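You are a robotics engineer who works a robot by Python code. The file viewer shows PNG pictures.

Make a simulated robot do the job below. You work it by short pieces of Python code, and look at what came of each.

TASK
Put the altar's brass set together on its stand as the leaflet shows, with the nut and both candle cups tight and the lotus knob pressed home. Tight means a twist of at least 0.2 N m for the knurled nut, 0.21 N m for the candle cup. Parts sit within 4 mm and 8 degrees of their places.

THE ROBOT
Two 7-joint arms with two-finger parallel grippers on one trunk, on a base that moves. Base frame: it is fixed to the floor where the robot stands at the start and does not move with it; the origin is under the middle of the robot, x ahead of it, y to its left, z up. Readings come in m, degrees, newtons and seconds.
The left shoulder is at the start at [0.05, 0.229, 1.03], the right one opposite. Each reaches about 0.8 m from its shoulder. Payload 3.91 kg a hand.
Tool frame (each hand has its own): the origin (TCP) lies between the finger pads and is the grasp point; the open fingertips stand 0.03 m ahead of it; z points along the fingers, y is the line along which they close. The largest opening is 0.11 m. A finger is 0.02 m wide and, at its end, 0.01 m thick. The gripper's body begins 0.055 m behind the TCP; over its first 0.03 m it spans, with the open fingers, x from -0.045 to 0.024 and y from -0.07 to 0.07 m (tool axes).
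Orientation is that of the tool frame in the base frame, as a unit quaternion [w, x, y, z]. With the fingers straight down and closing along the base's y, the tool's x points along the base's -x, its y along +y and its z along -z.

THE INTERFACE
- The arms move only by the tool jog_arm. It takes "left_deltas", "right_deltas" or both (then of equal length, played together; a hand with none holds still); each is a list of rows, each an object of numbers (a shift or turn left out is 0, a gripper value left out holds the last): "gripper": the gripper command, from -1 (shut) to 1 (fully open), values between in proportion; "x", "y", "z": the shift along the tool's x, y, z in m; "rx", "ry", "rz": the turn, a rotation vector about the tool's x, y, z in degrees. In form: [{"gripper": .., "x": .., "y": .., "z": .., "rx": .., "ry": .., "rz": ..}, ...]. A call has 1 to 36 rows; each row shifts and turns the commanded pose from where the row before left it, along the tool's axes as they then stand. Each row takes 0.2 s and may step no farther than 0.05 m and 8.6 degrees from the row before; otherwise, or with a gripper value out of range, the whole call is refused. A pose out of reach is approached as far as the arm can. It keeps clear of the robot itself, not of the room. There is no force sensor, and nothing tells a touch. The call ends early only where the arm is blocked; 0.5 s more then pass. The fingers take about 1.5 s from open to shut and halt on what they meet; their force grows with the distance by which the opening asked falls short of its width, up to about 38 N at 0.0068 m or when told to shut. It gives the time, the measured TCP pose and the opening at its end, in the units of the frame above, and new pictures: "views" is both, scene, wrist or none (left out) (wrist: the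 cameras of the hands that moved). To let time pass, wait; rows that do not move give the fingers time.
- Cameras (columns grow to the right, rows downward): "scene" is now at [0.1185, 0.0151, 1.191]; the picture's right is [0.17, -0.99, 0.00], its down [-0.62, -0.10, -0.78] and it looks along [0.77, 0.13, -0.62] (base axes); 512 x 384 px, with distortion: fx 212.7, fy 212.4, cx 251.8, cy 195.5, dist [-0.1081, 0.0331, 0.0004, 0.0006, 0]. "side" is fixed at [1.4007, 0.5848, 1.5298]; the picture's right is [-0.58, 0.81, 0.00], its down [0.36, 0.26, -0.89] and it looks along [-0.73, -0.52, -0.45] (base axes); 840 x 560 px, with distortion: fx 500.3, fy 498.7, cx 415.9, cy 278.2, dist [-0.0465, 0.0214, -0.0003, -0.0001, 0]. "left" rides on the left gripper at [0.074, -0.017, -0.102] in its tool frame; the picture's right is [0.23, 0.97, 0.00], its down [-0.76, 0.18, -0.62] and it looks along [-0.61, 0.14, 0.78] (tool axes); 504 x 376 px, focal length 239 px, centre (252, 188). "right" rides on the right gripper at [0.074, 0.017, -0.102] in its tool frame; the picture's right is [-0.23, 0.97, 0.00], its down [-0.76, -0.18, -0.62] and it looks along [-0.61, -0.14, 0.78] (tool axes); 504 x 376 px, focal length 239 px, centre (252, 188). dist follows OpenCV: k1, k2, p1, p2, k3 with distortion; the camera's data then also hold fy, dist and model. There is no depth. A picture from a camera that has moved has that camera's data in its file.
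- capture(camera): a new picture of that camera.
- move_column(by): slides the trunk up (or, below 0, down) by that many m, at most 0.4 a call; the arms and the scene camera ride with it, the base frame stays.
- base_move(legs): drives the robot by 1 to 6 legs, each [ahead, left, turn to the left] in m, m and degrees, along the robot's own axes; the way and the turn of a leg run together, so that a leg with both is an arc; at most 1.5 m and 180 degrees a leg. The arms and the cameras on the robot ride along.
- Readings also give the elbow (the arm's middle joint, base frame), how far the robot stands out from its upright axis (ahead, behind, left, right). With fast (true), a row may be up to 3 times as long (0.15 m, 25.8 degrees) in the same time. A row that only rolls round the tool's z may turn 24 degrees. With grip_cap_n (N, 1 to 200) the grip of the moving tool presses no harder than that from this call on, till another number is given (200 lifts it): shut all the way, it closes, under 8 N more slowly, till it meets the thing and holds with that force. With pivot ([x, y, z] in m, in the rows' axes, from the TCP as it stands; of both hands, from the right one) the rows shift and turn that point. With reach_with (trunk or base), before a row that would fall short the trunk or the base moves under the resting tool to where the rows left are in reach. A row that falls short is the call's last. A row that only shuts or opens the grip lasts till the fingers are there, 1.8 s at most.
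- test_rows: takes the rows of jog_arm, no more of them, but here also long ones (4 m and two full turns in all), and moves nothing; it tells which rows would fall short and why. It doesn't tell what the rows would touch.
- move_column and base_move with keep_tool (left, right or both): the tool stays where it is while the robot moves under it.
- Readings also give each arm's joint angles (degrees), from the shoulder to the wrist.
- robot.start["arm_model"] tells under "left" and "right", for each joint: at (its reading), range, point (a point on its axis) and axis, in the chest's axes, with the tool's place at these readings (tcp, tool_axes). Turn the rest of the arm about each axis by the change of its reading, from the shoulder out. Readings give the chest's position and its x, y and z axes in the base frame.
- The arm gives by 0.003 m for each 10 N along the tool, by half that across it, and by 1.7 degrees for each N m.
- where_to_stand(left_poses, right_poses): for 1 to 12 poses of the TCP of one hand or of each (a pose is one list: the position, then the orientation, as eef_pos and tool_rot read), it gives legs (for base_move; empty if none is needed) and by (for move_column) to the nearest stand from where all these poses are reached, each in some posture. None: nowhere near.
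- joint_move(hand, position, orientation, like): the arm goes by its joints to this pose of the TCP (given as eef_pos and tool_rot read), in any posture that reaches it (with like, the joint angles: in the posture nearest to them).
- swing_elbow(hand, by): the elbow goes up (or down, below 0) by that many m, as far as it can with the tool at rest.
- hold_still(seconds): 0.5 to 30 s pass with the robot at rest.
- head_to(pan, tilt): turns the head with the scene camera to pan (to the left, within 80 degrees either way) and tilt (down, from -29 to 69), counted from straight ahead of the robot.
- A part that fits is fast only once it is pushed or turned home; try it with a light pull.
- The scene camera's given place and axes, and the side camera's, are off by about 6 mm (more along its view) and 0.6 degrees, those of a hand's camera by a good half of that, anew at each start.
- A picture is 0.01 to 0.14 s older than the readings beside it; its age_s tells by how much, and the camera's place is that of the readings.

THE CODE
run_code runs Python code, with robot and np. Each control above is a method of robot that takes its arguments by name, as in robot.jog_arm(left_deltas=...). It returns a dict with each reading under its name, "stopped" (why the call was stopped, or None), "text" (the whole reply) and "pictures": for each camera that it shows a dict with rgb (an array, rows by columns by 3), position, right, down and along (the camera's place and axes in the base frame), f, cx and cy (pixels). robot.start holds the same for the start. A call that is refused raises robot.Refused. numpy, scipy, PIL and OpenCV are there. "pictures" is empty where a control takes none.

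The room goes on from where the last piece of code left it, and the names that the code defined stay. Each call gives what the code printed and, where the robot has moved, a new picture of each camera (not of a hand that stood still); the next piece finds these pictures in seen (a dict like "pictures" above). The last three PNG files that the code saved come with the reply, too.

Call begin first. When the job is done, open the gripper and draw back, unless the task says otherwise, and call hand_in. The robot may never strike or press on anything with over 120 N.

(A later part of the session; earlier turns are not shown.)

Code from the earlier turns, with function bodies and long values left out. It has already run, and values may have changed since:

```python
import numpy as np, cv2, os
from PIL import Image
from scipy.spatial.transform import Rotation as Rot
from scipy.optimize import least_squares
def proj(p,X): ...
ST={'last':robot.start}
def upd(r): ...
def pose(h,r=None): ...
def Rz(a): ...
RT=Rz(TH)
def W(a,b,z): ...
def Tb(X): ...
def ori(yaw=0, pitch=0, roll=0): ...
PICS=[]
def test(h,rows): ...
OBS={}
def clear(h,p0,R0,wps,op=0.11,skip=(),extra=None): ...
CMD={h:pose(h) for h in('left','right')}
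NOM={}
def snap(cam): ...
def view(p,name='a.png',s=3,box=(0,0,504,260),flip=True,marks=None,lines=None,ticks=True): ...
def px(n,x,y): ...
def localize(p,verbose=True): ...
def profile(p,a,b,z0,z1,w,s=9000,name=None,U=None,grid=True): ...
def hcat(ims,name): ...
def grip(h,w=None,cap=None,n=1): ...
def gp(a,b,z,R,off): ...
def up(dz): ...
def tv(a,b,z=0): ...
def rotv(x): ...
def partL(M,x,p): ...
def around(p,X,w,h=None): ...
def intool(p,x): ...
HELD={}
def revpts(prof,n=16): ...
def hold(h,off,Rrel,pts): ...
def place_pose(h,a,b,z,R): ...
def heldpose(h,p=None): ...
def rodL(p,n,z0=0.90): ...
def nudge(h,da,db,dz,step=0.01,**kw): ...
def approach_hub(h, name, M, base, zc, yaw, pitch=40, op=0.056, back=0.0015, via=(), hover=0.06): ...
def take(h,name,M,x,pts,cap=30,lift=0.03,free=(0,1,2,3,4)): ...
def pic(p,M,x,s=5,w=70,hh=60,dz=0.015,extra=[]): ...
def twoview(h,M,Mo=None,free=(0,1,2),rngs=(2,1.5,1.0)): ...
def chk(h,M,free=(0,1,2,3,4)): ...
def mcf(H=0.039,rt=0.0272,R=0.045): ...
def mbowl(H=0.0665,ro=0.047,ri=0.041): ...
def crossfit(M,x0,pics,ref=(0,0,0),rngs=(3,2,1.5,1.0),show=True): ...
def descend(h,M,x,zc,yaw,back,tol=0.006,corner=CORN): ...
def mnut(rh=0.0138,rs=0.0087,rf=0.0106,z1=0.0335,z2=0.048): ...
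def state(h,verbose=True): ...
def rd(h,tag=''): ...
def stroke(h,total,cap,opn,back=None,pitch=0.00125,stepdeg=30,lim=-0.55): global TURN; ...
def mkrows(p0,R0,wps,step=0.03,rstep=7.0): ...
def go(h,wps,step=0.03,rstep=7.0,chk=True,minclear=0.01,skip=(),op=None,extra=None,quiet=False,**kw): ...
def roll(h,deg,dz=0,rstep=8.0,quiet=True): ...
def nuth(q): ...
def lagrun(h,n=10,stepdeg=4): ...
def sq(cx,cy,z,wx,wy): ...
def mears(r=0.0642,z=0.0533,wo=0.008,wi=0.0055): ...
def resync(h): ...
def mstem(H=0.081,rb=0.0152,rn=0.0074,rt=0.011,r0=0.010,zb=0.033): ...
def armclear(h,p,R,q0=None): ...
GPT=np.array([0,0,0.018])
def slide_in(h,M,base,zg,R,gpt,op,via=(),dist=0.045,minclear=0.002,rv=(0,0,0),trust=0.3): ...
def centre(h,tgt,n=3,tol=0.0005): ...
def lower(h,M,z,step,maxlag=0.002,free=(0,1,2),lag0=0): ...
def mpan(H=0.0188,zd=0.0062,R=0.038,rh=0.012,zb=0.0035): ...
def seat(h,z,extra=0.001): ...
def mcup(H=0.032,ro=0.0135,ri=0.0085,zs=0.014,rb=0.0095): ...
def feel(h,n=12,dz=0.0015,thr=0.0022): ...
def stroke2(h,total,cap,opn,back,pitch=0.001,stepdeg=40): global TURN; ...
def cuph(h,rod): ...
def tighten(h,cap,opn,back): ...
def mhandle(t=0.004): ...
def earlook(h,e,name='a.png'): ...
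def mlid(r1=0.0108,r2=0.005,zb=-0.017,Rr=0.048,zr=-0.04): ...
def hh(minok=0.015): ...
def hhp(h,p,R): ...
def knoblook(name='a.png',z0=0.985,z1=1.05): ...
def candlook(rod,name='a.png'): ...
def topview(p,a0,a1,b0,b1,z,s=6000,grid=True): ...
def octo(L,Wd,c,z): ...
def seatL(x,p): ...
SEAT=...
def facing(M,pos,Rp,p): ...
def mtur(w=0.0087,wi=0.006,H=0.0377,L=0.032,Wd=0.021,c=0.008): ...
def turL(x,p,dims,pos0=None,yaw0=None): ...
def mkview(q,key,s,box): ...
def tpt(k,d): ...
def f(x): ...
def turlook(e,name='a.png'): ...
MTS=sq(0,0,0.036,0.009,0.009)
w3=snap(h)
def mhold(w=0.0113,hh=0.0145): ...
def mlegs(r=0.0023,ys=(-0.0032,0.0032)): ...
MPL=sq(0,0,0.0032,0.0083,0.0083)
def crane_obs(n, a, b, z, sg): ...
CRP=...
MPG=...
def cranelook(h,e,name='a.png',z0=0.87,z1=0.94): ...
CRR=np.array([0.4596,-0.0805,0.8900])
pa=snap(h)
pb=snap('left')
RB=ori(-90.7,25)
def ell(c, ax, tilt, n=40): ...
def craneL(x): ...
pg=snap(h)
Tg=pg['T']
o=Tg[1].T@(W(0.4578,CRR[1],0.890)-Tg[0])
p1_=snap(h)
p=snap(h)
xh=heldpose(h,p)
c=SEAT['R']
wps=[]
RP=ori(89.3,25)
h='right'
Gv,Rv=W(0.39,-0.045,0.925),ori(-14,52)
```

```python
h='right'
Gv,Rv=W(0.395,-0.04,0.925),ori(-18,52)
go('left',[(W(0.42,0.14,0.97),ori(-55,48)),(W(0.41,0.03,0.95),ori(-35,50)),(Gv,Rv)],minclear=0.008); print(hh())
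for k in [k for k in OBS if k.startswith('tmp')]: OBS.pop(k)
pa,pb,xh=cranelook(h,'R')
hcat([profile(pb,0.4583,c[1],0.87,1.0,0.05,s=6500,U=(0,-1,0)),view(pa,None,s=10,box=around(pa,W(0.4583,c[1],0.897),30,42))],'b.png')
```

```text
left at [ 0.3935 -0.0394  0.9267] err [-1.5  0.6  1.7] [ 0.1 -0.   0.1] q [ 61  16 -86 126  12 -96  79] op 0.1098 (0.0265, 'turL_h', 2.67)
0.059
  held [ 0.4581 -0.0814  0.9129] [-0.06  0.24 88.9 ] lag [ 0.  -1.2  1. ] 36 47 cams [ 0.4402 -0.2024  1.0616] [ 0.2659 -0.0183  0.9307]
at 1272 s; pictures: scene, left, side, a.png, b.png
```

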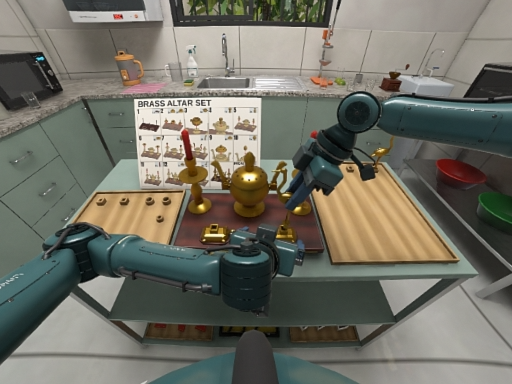

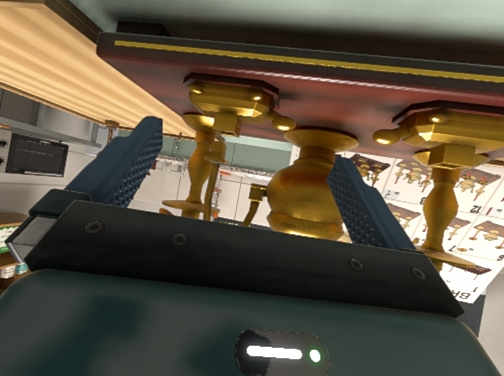

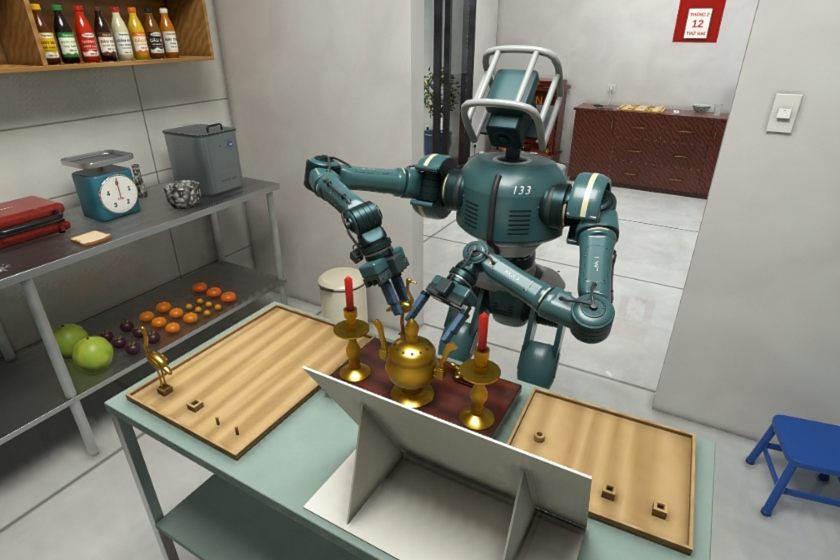

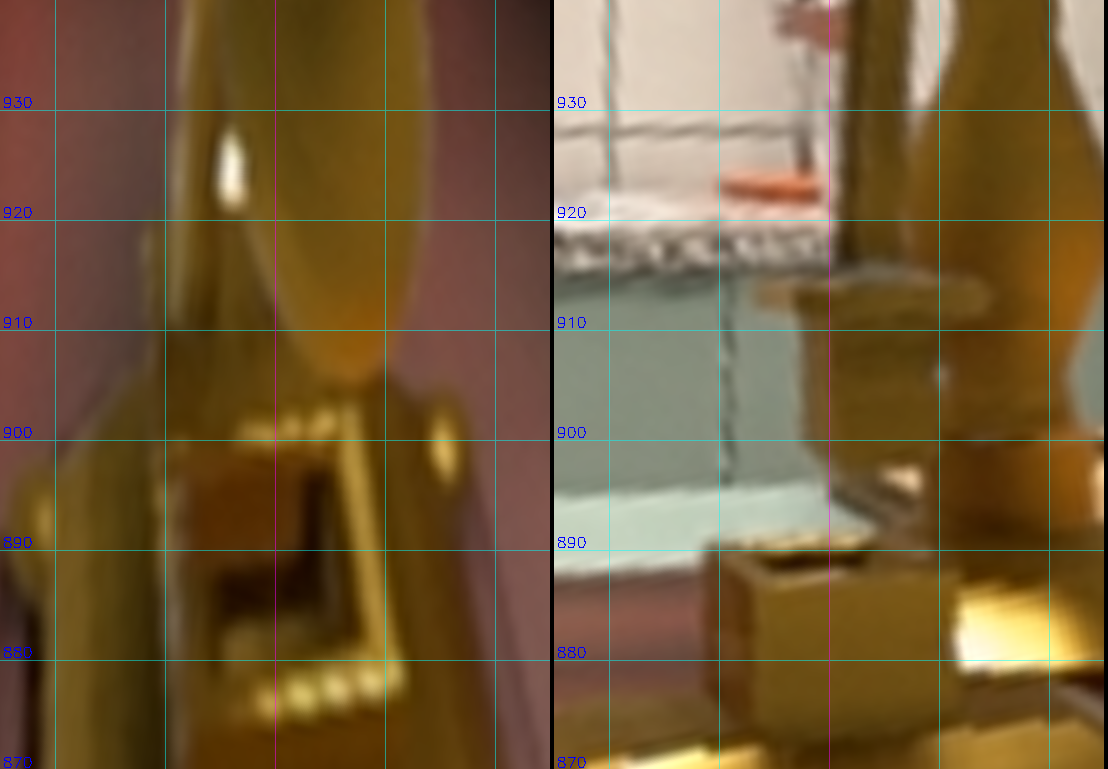

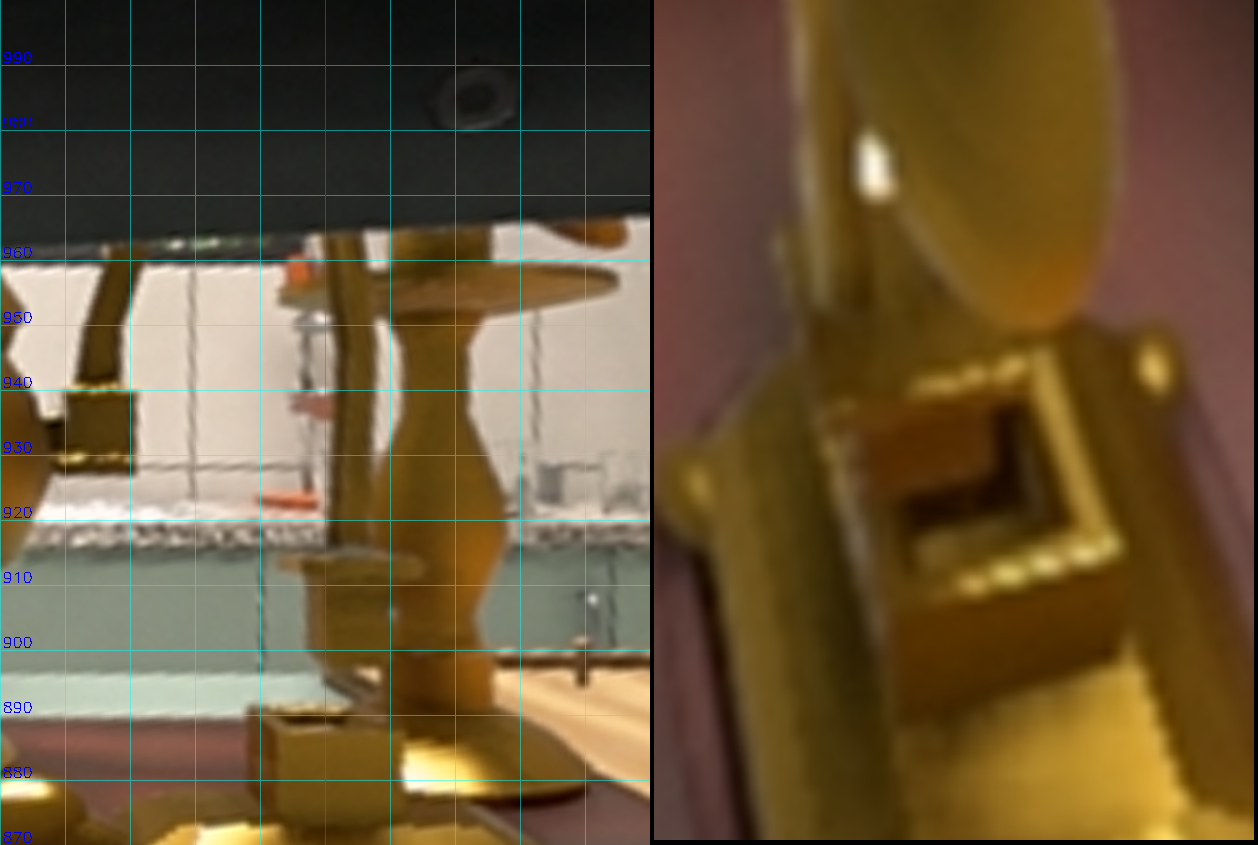

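```python
h='right'
crane_obs('tmp',0.457,c[1]-0.003,0.912,1)
Gv,Rv=W(0.402,-0.015,0.93),ori(-36,50); print(hhp('left',Gv,Rv))
go('left',[(Gv,Rv)],minclear=0.008)
for k in [k for k in OBS if k.startswith('tmp')]: OBS.pop(k)
pa=snap(h); localize(pa); pb=snap('left'); localize(pb); xh=heldpose(h,pa); print(xh)
TR=np.array([0.4598,-0.0805,0.8537,0,0,np.radians(89.3)])
X0=W(0.4583,c[1],0.90)
view(pa,'a.png',s=14,box=around(pa,X0,28,30),lines=partL(MPL+MPG,xh,pa)+partL(MTS,TR,pa)); view(pb,'b.png',s=14,box=around(pb,X0,28,32))
```

```text
0.067
left at [ 0.4006 -0.0134  0.9311] err [-1.4  1.6  1.1] [ 0.3 -0.2  0.1] q [ 65  31 -84 130  25 -74  64] op 0.1098 (0.0219, 'turL_h', 1.0)
  loc 533 n 36 d mm [ 0.01 -0.43  1.6 ] deg [-0.02 -0.    0.  ] sd [0.25 0.25 0.29] res 0.05 true-cmd [-0.01 -1.22  1.41]
  loc 534 n 53 d mm [ 1.14 -0.8  -0.23] deg [-0.03  0.02 -0.08] sd [0.32 0.28 0.27] res 0.03 true-cmd [-0.27  0.8   0.86]
[ 0.458  -0.0814  0.9134 -0.0011  0.0042  1.5514]
at 1273 s; pictures: scene, left, side, a.png, b.png
```

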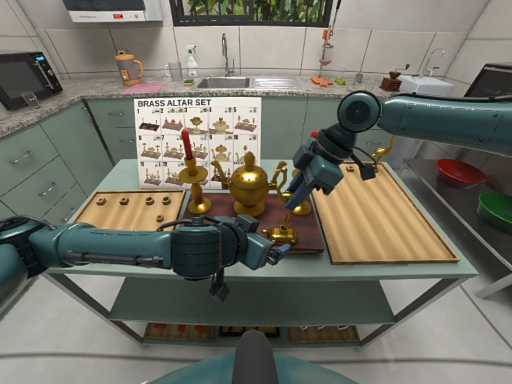

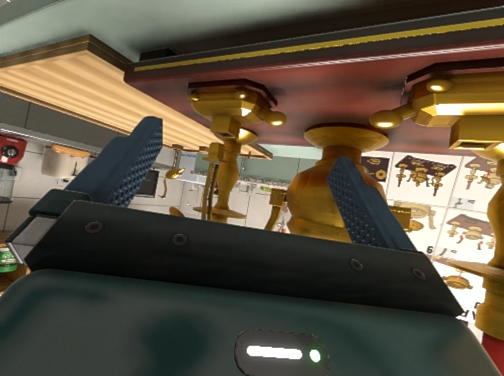

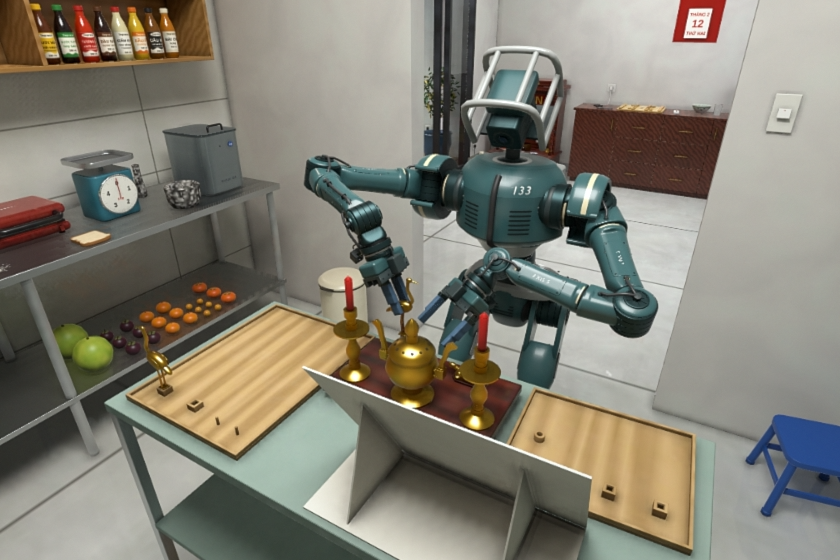

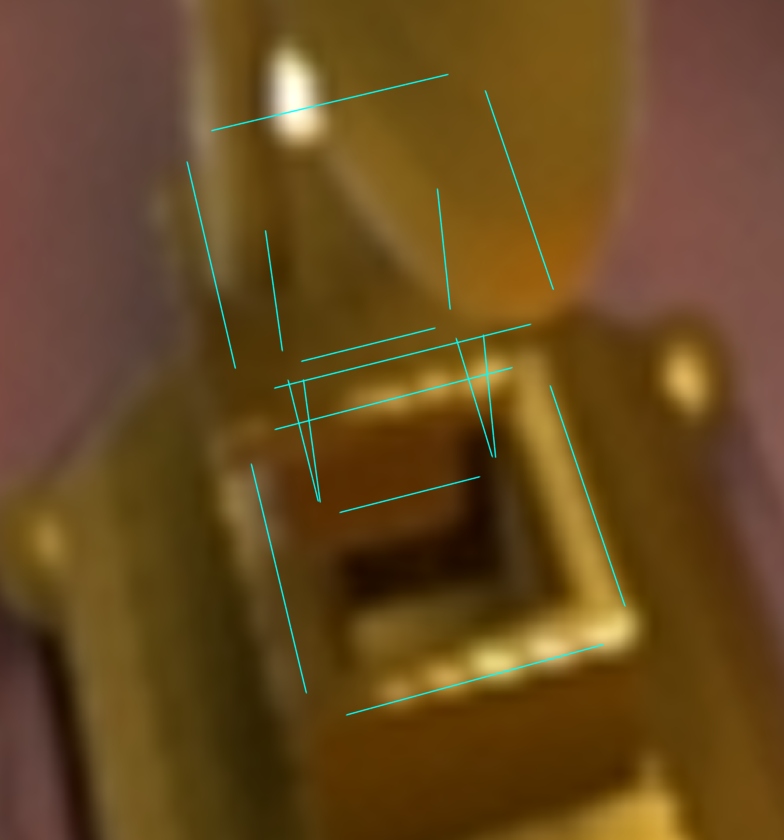

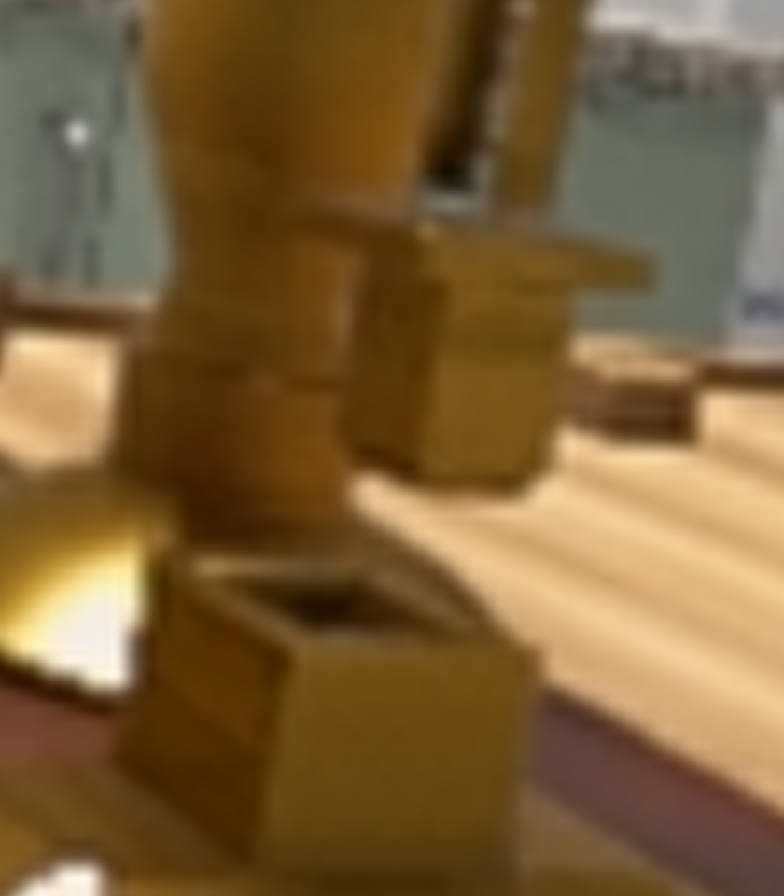

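```python
def ptfit(obs,x0,free):
    def f(y):
        x=np.array(x0,float); x[free]=y
        return np.concatenate([proj(o[0],W(*(x[:3]+Rz(np.degrees(x[3]))@np.array(P3))))[0]-o[1:] for P3,o in obs])
    s=least_squares(f,np.array(x0)[free],x_scale=0.001); x=np.array(x0,float); x[free]=s.x; print('  ',x[:3],'yaw %.1f'%np.degrees(x[3]),np.round(s.fun,1)); return x
w=0.0048
xp=ptfit([((-w,-w,0),px('a',288,553)),((w,-w,0),px('a',468,522)),((-w,w,0),px('b',418,490)),((-w,-w,0),px('b',545,490)),((w,w,0),px('b',340,455))],[0.457,-0.083,0.90,0],[0,1,2,3])
w=0.0091
xs_=ptfit([((-w,-w,0),px('a',300,725)),((w,-w,0),px('a',645,630)),((-w,w,0),px('b',290,655)),((-w,-w,0),px('b',540,655)),((w,w,0),px('b',150,555))],[0.46,-0.08,0.889,0],[0,1,2,3])
print(xs_[:3]-xp[:3])
hcat([profile(pb,xp[0],xp[1],0.88,0.97,0.025,s=9000),profile(PICS[532],xp[0],xp[1],0.88,0.97,0.025,s=9000)],'c.png')
```

```text
[ 0.4557 -0.0823  0.8994] yaw -1.1 [ 0.  -1.   0.4  0.1  0.2  0.3  0.1 -0.3  0.6  0.8]
   [ 0.4599 -0.08    0.8892] yaw -1.2 [-0.7  0.3  0.7 -0.3 -0.2  0.5  0.  -0.2  0.2 -0.3]
[ 0.0042  0.0024 -0.0103]
at 1273 s; pictures: c.png
```

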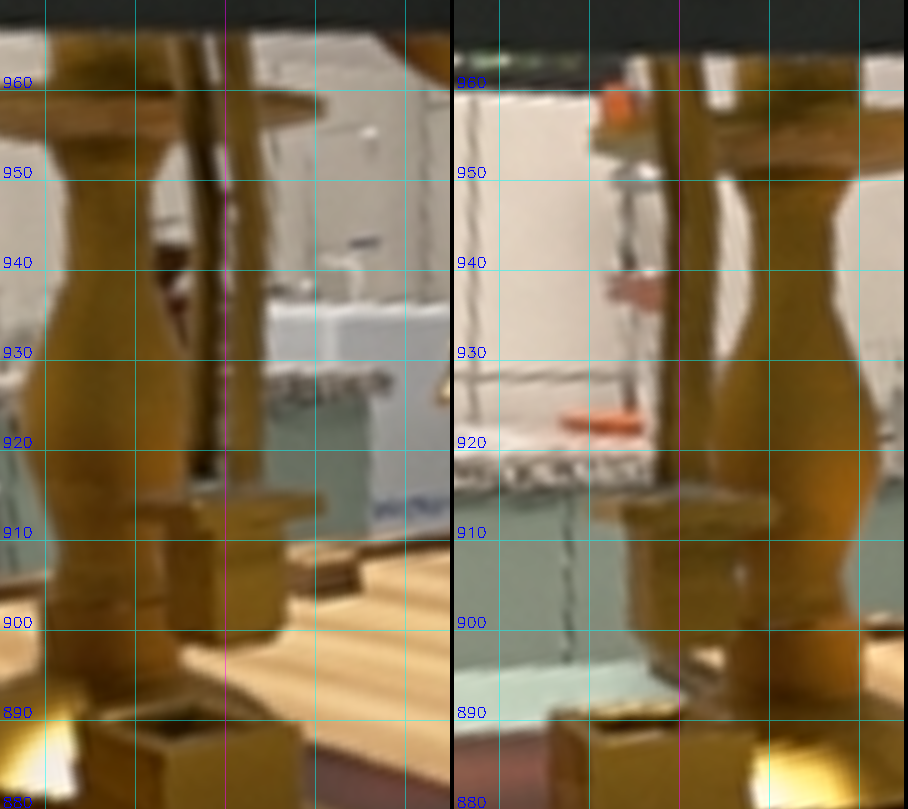

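```python
h='right'
o,_=intool(pa,xp[:3]+[0.0003,0.0001,0.012])
Rt=Rot.from_rotvec([-0.009,0.023,0]).as_matrix()@Rz(89.0)
hold(h,o,pa['T'][1].T@RT@Rt,CRP); print(o,np.degrees(heldpose(h,pa)[3:]))
Rn=RT@Rz(88.9)@HELD[h]['R'].T
dR=pa['cmd'][1]@pa['T'][1].T
Rn=dR@Rn
SOK={'R':xs_[:3].copy()}
lagv=RT.T@(pa['T'][0]-pa['cmd'][0])
Gp=W(*(SOK['R']+[0,0,0.0155]))-(dR.T@Rn)@HELD[h]['off']-tv(*lagv)*0.5
go(h,[(Gp+up(0.004),Rn,0.003),(Gp,Rn,0.003)],minclear=None)
centre(h,SOK['R'])
pa=snap(h); localize(pa); pb=snap('left'); localize(pb); xh=heldpose(h,pa); print(xh[:3],np.degrees(xh[3:]))
TR=np.array([*SOK['R'][:2],SOK['R'][2]-0.036,0,0,np.radians(89.0)])
hcat([view(q,None,s=11,box=around(q,W(*SOK['R'])+up(0.008),28,34),lines=partL(MPL+MPG,xh,q)+partL(MTS,TR,q)) for q in(pa,pb)],'a.png')
Image.fromarray(profile(pb,*SOK['R'][:2],0.875,0.965,0.025,s=9000)).save('b.png')
```

```text
[0.0294 0.002  0.088 ] [-0.5157  1.3178 89.0062]
right at [ 0.4594 -0.09    0.9961] err [-0.5  0.6  0. ] [-0.   0.1 -0.2] q [ 106   41 -104  103  113  -62  -33] op 0.0252 
  held [ 0.4601 -0.0798  0.9054] lag [-0.  -0.4  1.4] rot lag [-0.05  0.06 -0.24] loc 40
  loc 536 n 40 d mm [ 0.45 -1.05  1.39] deg [-0.03 -0.04 -0.03] sd [0.24 0.23 0.29] res 0.04 true-cmd [-0.02 -0.44  1.41]
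  loc 537 n 54 d mm [ 1.04 -0.26 -0.47] deg [ 0.01  0.03 -0.04] sd [0.29 0.24 0.27] res 0.04 true-cmd [-0.27  1.43  0.62]
[ 0.4601 -0.0798  0.9054] [-0.0509 -0.1846 89.0579]
at 1274 s; pictures: scene, right, side, a.png, b.png
```

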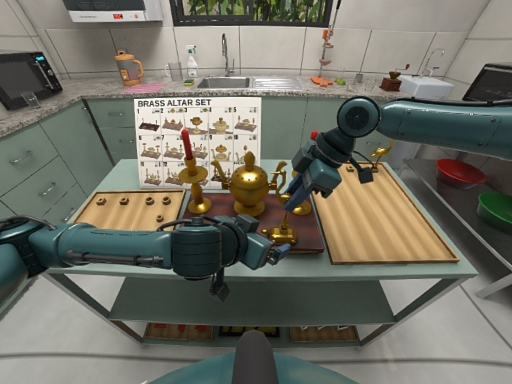

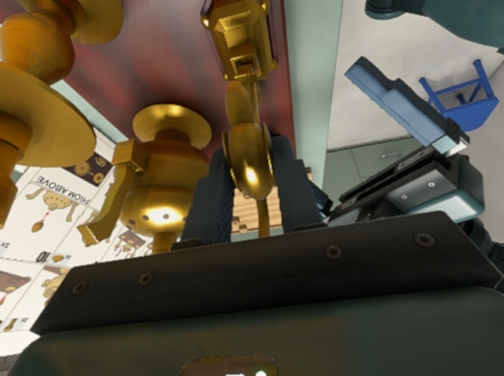

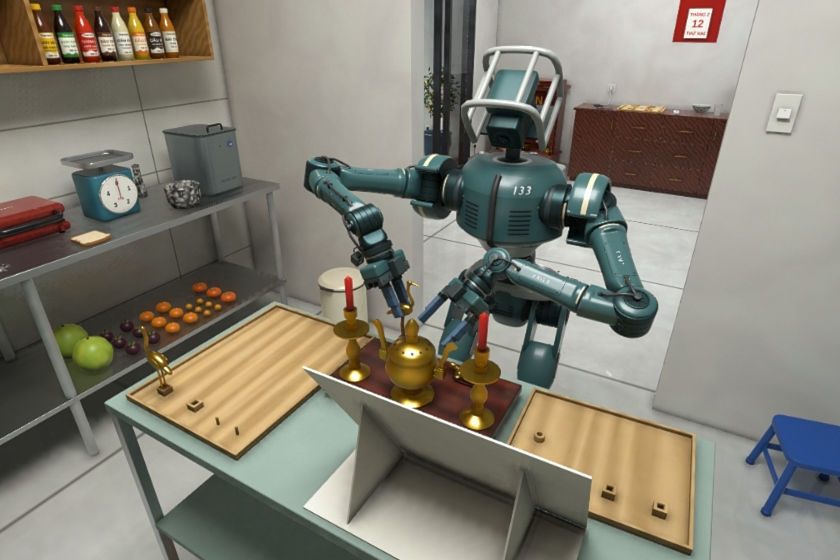

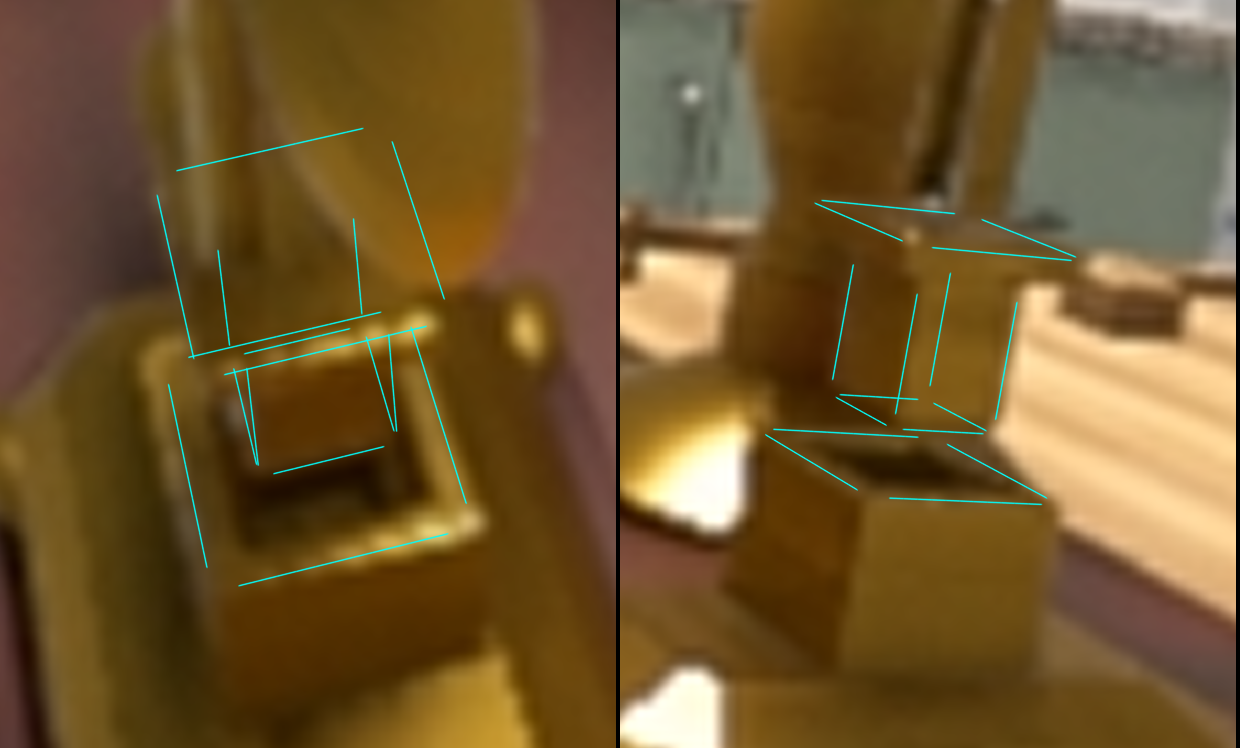

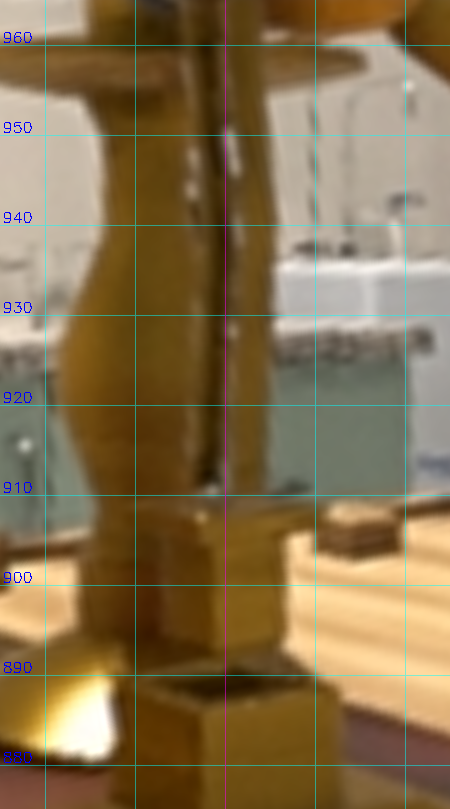

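```python
h='right'
feel(h,n=6,dz=0.0015,thr=0.002)
pa=snap(h); localize(pa,False); pb=snap('left'); localize(pb,False); xh=heldpose(h,pa)
hcat([view(q,None,s=11,box=around(q,W(*SOK['R'])+up(0.008),28,34),lines=partL(MPL+MPG,xh,q)+partL(MTS,TR,q)) for q in(pa,pb)],'a.png')
```

```text
feel [(903.7, -0.2), (902.6, 0.2), (900.7, -0.2), (899.3, -0.1), (897.3, -0.5), (896.6, 0.3)] xy [ 0.4606 -0.0795] rot lag [-0.    0.12 -0.28]
at 1277 s; pictures: scene, right, side, a.png
```

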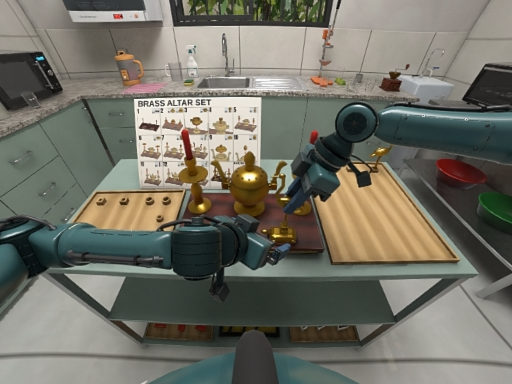

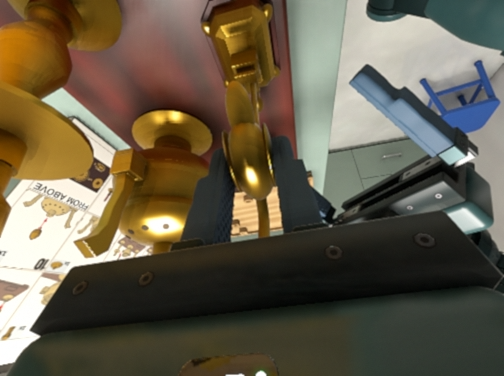

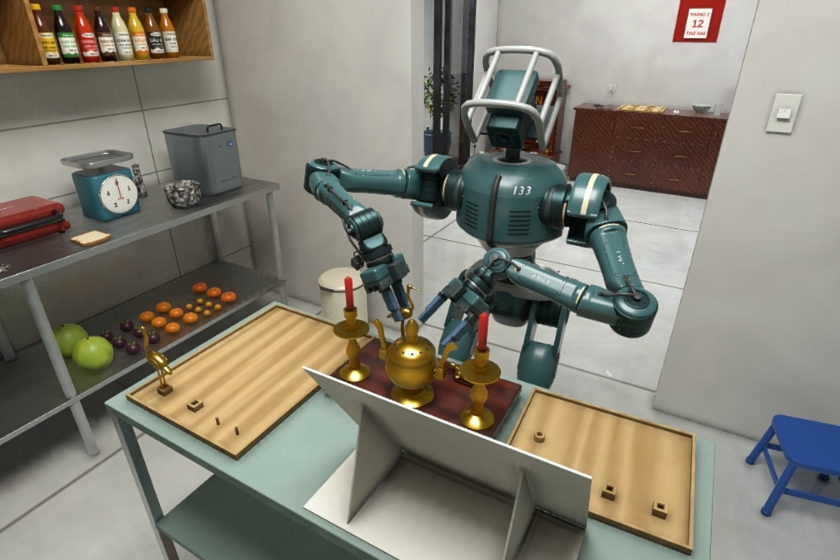

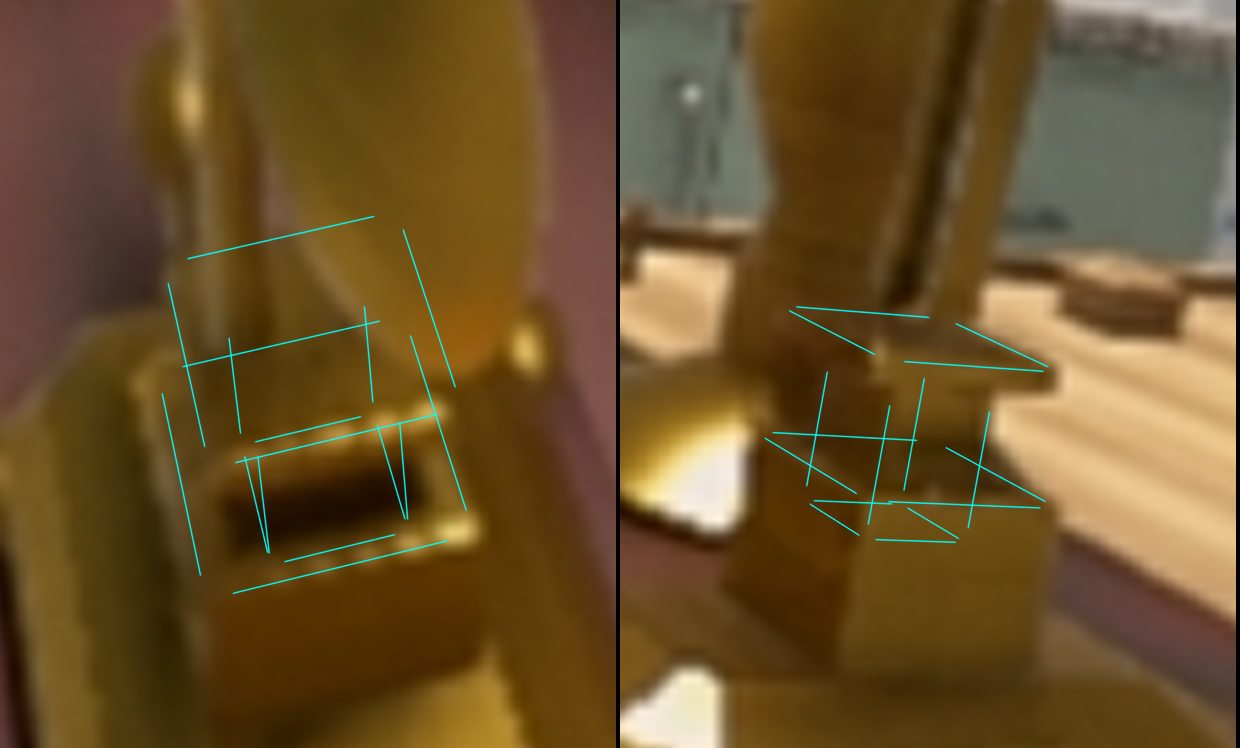

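```python
h='right'
nudge(h,-0.0004,-0.0003,0,quiet=True)
feel(h,n=7,dz=0.0015,thr=0.002)
pa=snap(h); localize(pa,False); pb=snap('left'); localize(pb,False); xh=heldpose(h,pa)
hcat([view(q,None,s=11,box=around(q,W(*SOK['R'])+up(0.008),28,34),lines=partL(MPL,xh,q)) for q in(pa,pb)],'a.png')
```

```text
feel [(894.2, -1.0), (892.3, -1.3), (890.9, -1.2), (889.9, -0.7), (888.6, -0.5), (888.1, 0.6), (888.2, 2.1)] xy [ 0.4609 -0.0798] rot lag [ 0.08 -0.03 -0.22]
at 1282 s; pictures: scene, right, side, a.png
```

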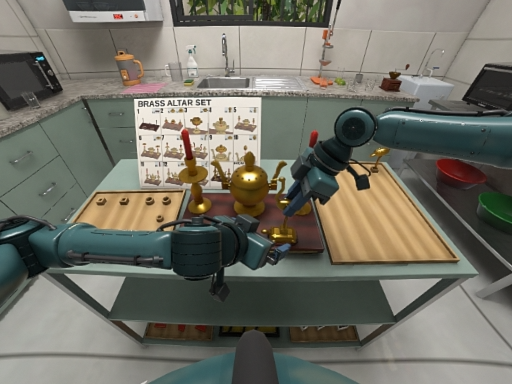

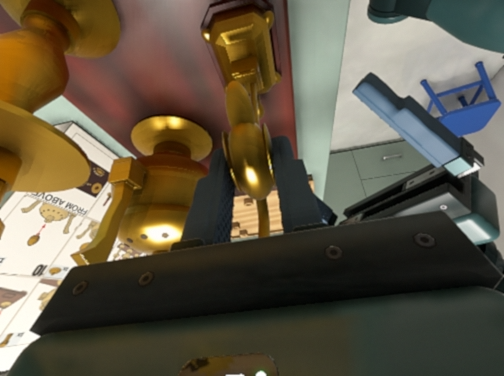

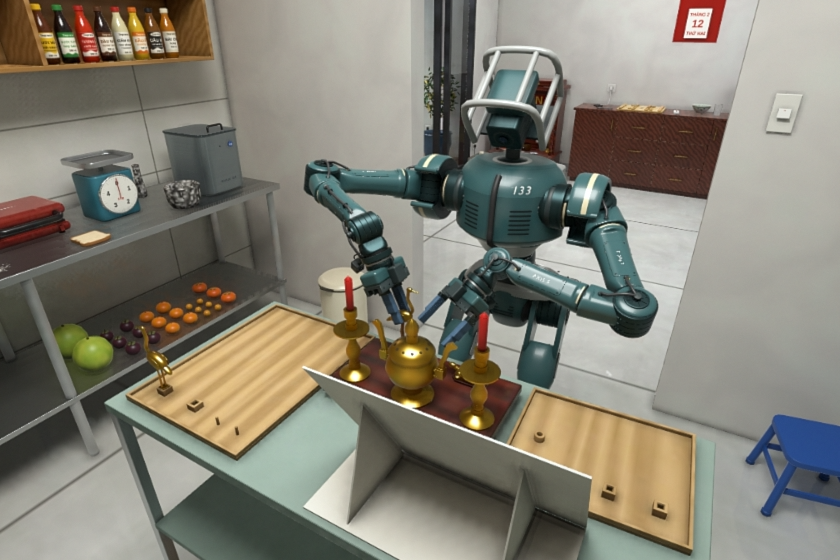

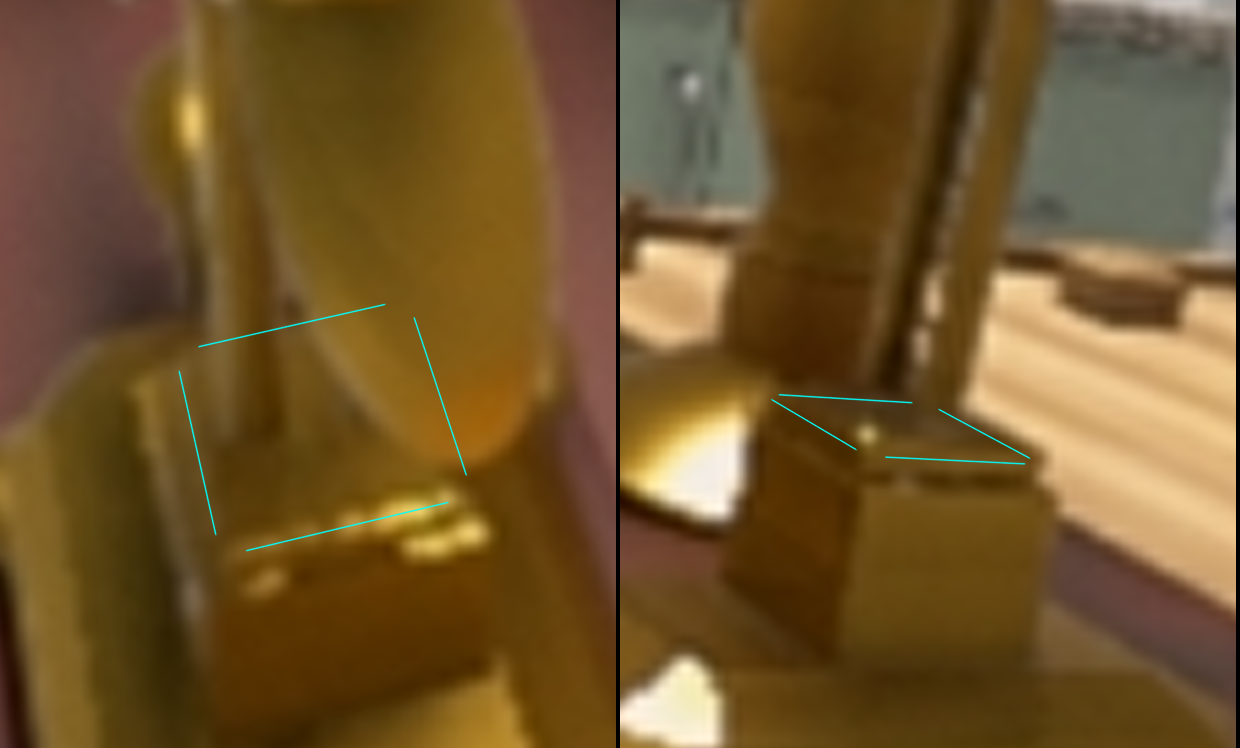

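```python
h='right'
nudge(h,0,0,0.0025,step=0.0013); grip(h,0.05)
go(h,[(CMD[h][0]-CMD[h][1][:,2]*0.08,CMD[h][1])],step=0.01,minclear=None)
crane_obs('craneR',0.4600,-0.0800,0.8895,1)
go('left',[(W(0.405,0.02,0.99),ori(-36,50))],minclear=0.008)
pb=snap('left'); localize(pb); pa=snap(h); localize(pa)
Image.fromarray(profile(pb,0.46,-0.08,0.85,1.05,0.06,s=4500,U=(0,-1,0))).save('a.png')
go('left',[(W(0.42,0.14,0.99),ori(-55,48)),(W(0.43,0.30,1.0),ori(-65,45))],minclear=0.008)
go(h,[(W(0.44,-0.22,1.07),ori(70,30)),(W(0.47,-0.36,1.03),ori(20,48)),(W(0.55,-0.42,1.0),ori(0,56))],minclear=0.01)
```

```text
right at [ 0.46   -0.0894  0.9804] err [-0.   0.7  1.6] [ 0.1 -0.  -0.1] q [ 104   42 -104  103  112  -60  -34] op 0.0252 
right opening 0.05
right at [ 0.4578 -0.1245  1.0516] err [-0.1 -0.   0.6] [ 0.1 -0.1 -0.3] q [ 110   46 -100  102  118  -70  -37] op 0.05 
left at [0.4044 0.0199 0.9898] err [-0.5 -0.1 -0.2] [ 0.2 -0.1  0.1] q [ 72  37 -78 135  38 -75  61] op 0.1098 (0.0219, 'turL_h', 0.0)
  loc 557 n 60 d mm [0.8  0.52 0.65] deg [ 0.02 -0.04 -0.  ] sd [0.2  0.23 0.29] res 0.05 true-cmd [0.25 0.44 0.5 ]
  loc 558 n 68 d mm [ 0.45 -0.87  0.6 ] deg [ 0.01  0.02 -0.15] sd [0.28 0.22 0.28] res 0.05 true-cmd [ 0.37 -0.78  0.69]
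left at [0.428  0.3005 1.0004] err [-2.1  0.5  0.4] [ 0.2 -0.3  0.1] q [ 69  85 -68 112 120 -58 -47] op 0.1098 (0.0422, 'panL_d', 1.0)
right at [ 0.549  -0.4205  1.001 ] err [-1.  -0.5  1. ] [-0.1  0.1 -0.1] q [  99   81 -106  107   52  -36   47] op 0.05 (0.0323, 'candR', 0.0)
at 1292 s; pictures: scene, right, left, side, a.png
```

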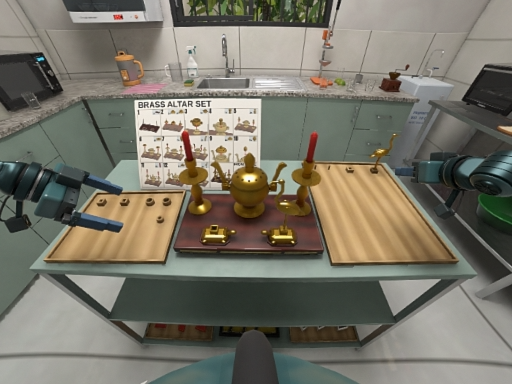

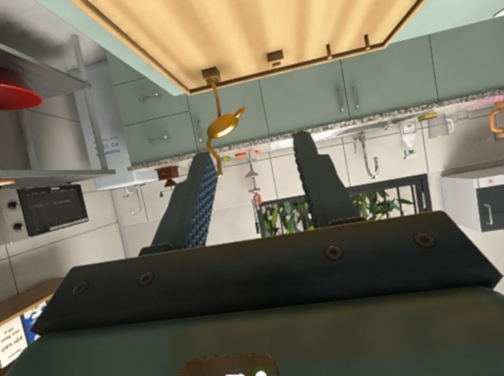

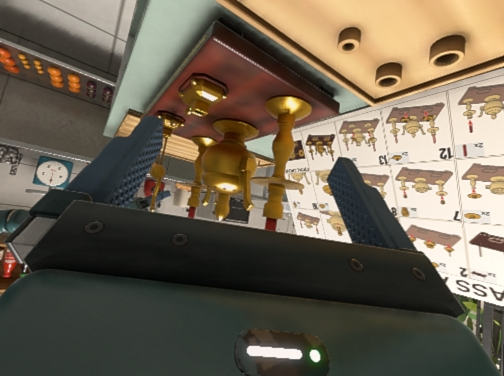

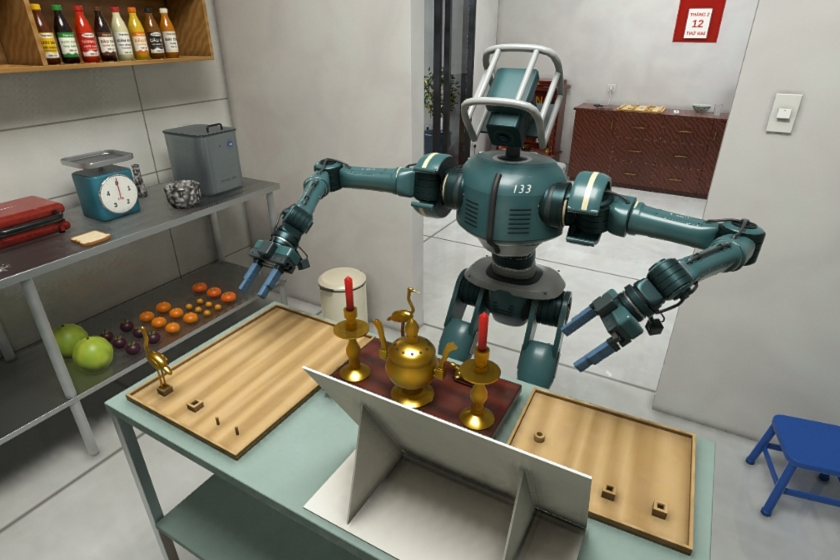

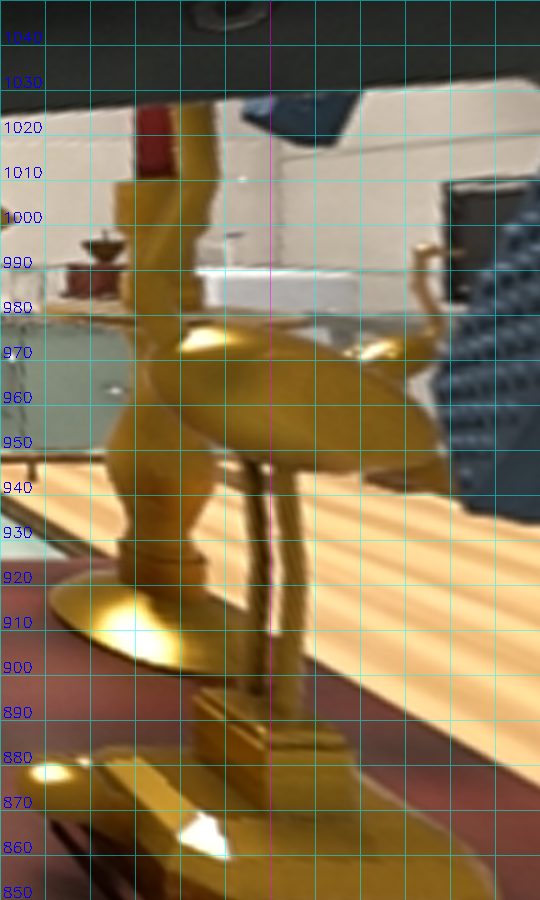

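```python
r=upd(robot.base_move(legs=[[0,-0.10,0]],keep_tool='both')); print(r['stopped'],r['robot x, y, heading'])
r=upd(robot.move_column(by=-0.10,keep_tool='both')); print(r['stopped'],r['chest position'],Tb(np.array(r['chest position'])))
for k in('left','right'): print(k,Tb(pose(k)[0]),Tb(CMD[k][0]),np.round(r[k+'_joint angles'])); resync(k)
q=snap('left'); localize(q)
h='right'; RC=ori(-0.5,56)
G=gp(0.798,-0.483,0.878,RC,GPT); print(armclear(h,G,RC))
go(h,[(W(0.66,-0.45,0.96),ori(-15,54)),(W(0.722,-0.445,0.92),ori(-28,52))],minclear=0.012)
w4=snap(h)
X0=W(0.798,-0.484,0.862)
view(w4,'a.png',s=9,box=around(w4,X0,45,50)); view(w3,'b.png',s=8,box=around(w3,X0,50,55))
```

```text
None [0.1852, -0.0605, 6.4]
None [0.184, -0.061, 1.0395] [-0.002  -0.1017  1.0395]
left [0.4281 0.2989 1.0011] [0.43 0.3  1.  ] [ 76.  87. -57.  94. 127. -82. -54.]
right [ 0.5498 -0.4211  1.0013] [ 0.55 -0.42  1.  ] [107.  70. -96. 115.  56. -58.  55.]
  loc 559 n 149 d mm [ 1.02 -0.45  0.17] deg [-0.01 -0.12 -0.02] sd [0.1  0.12 0.19] res 0.04 true-cmd [ 1.02 -0.45  0.17]
(array([ 83,  29, -82,  31,  81, -32,   3]), np.float64(0.0), [(np.float64(0.119), 'table'), (np.float64(0.108), 'crane2_neck')])
right at [ 0.7222 -0.4455  0.9191] err [ 0.3 -0.5 -0.9] [ 0.4  0.1 -0. ] q [ 95  35 -99  62  49 -60  69] op 0.05 (0.0326, 'crane2_tail', 2.0)
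at 1299 s; pictures: scene, right, side, a.png, b.png
```

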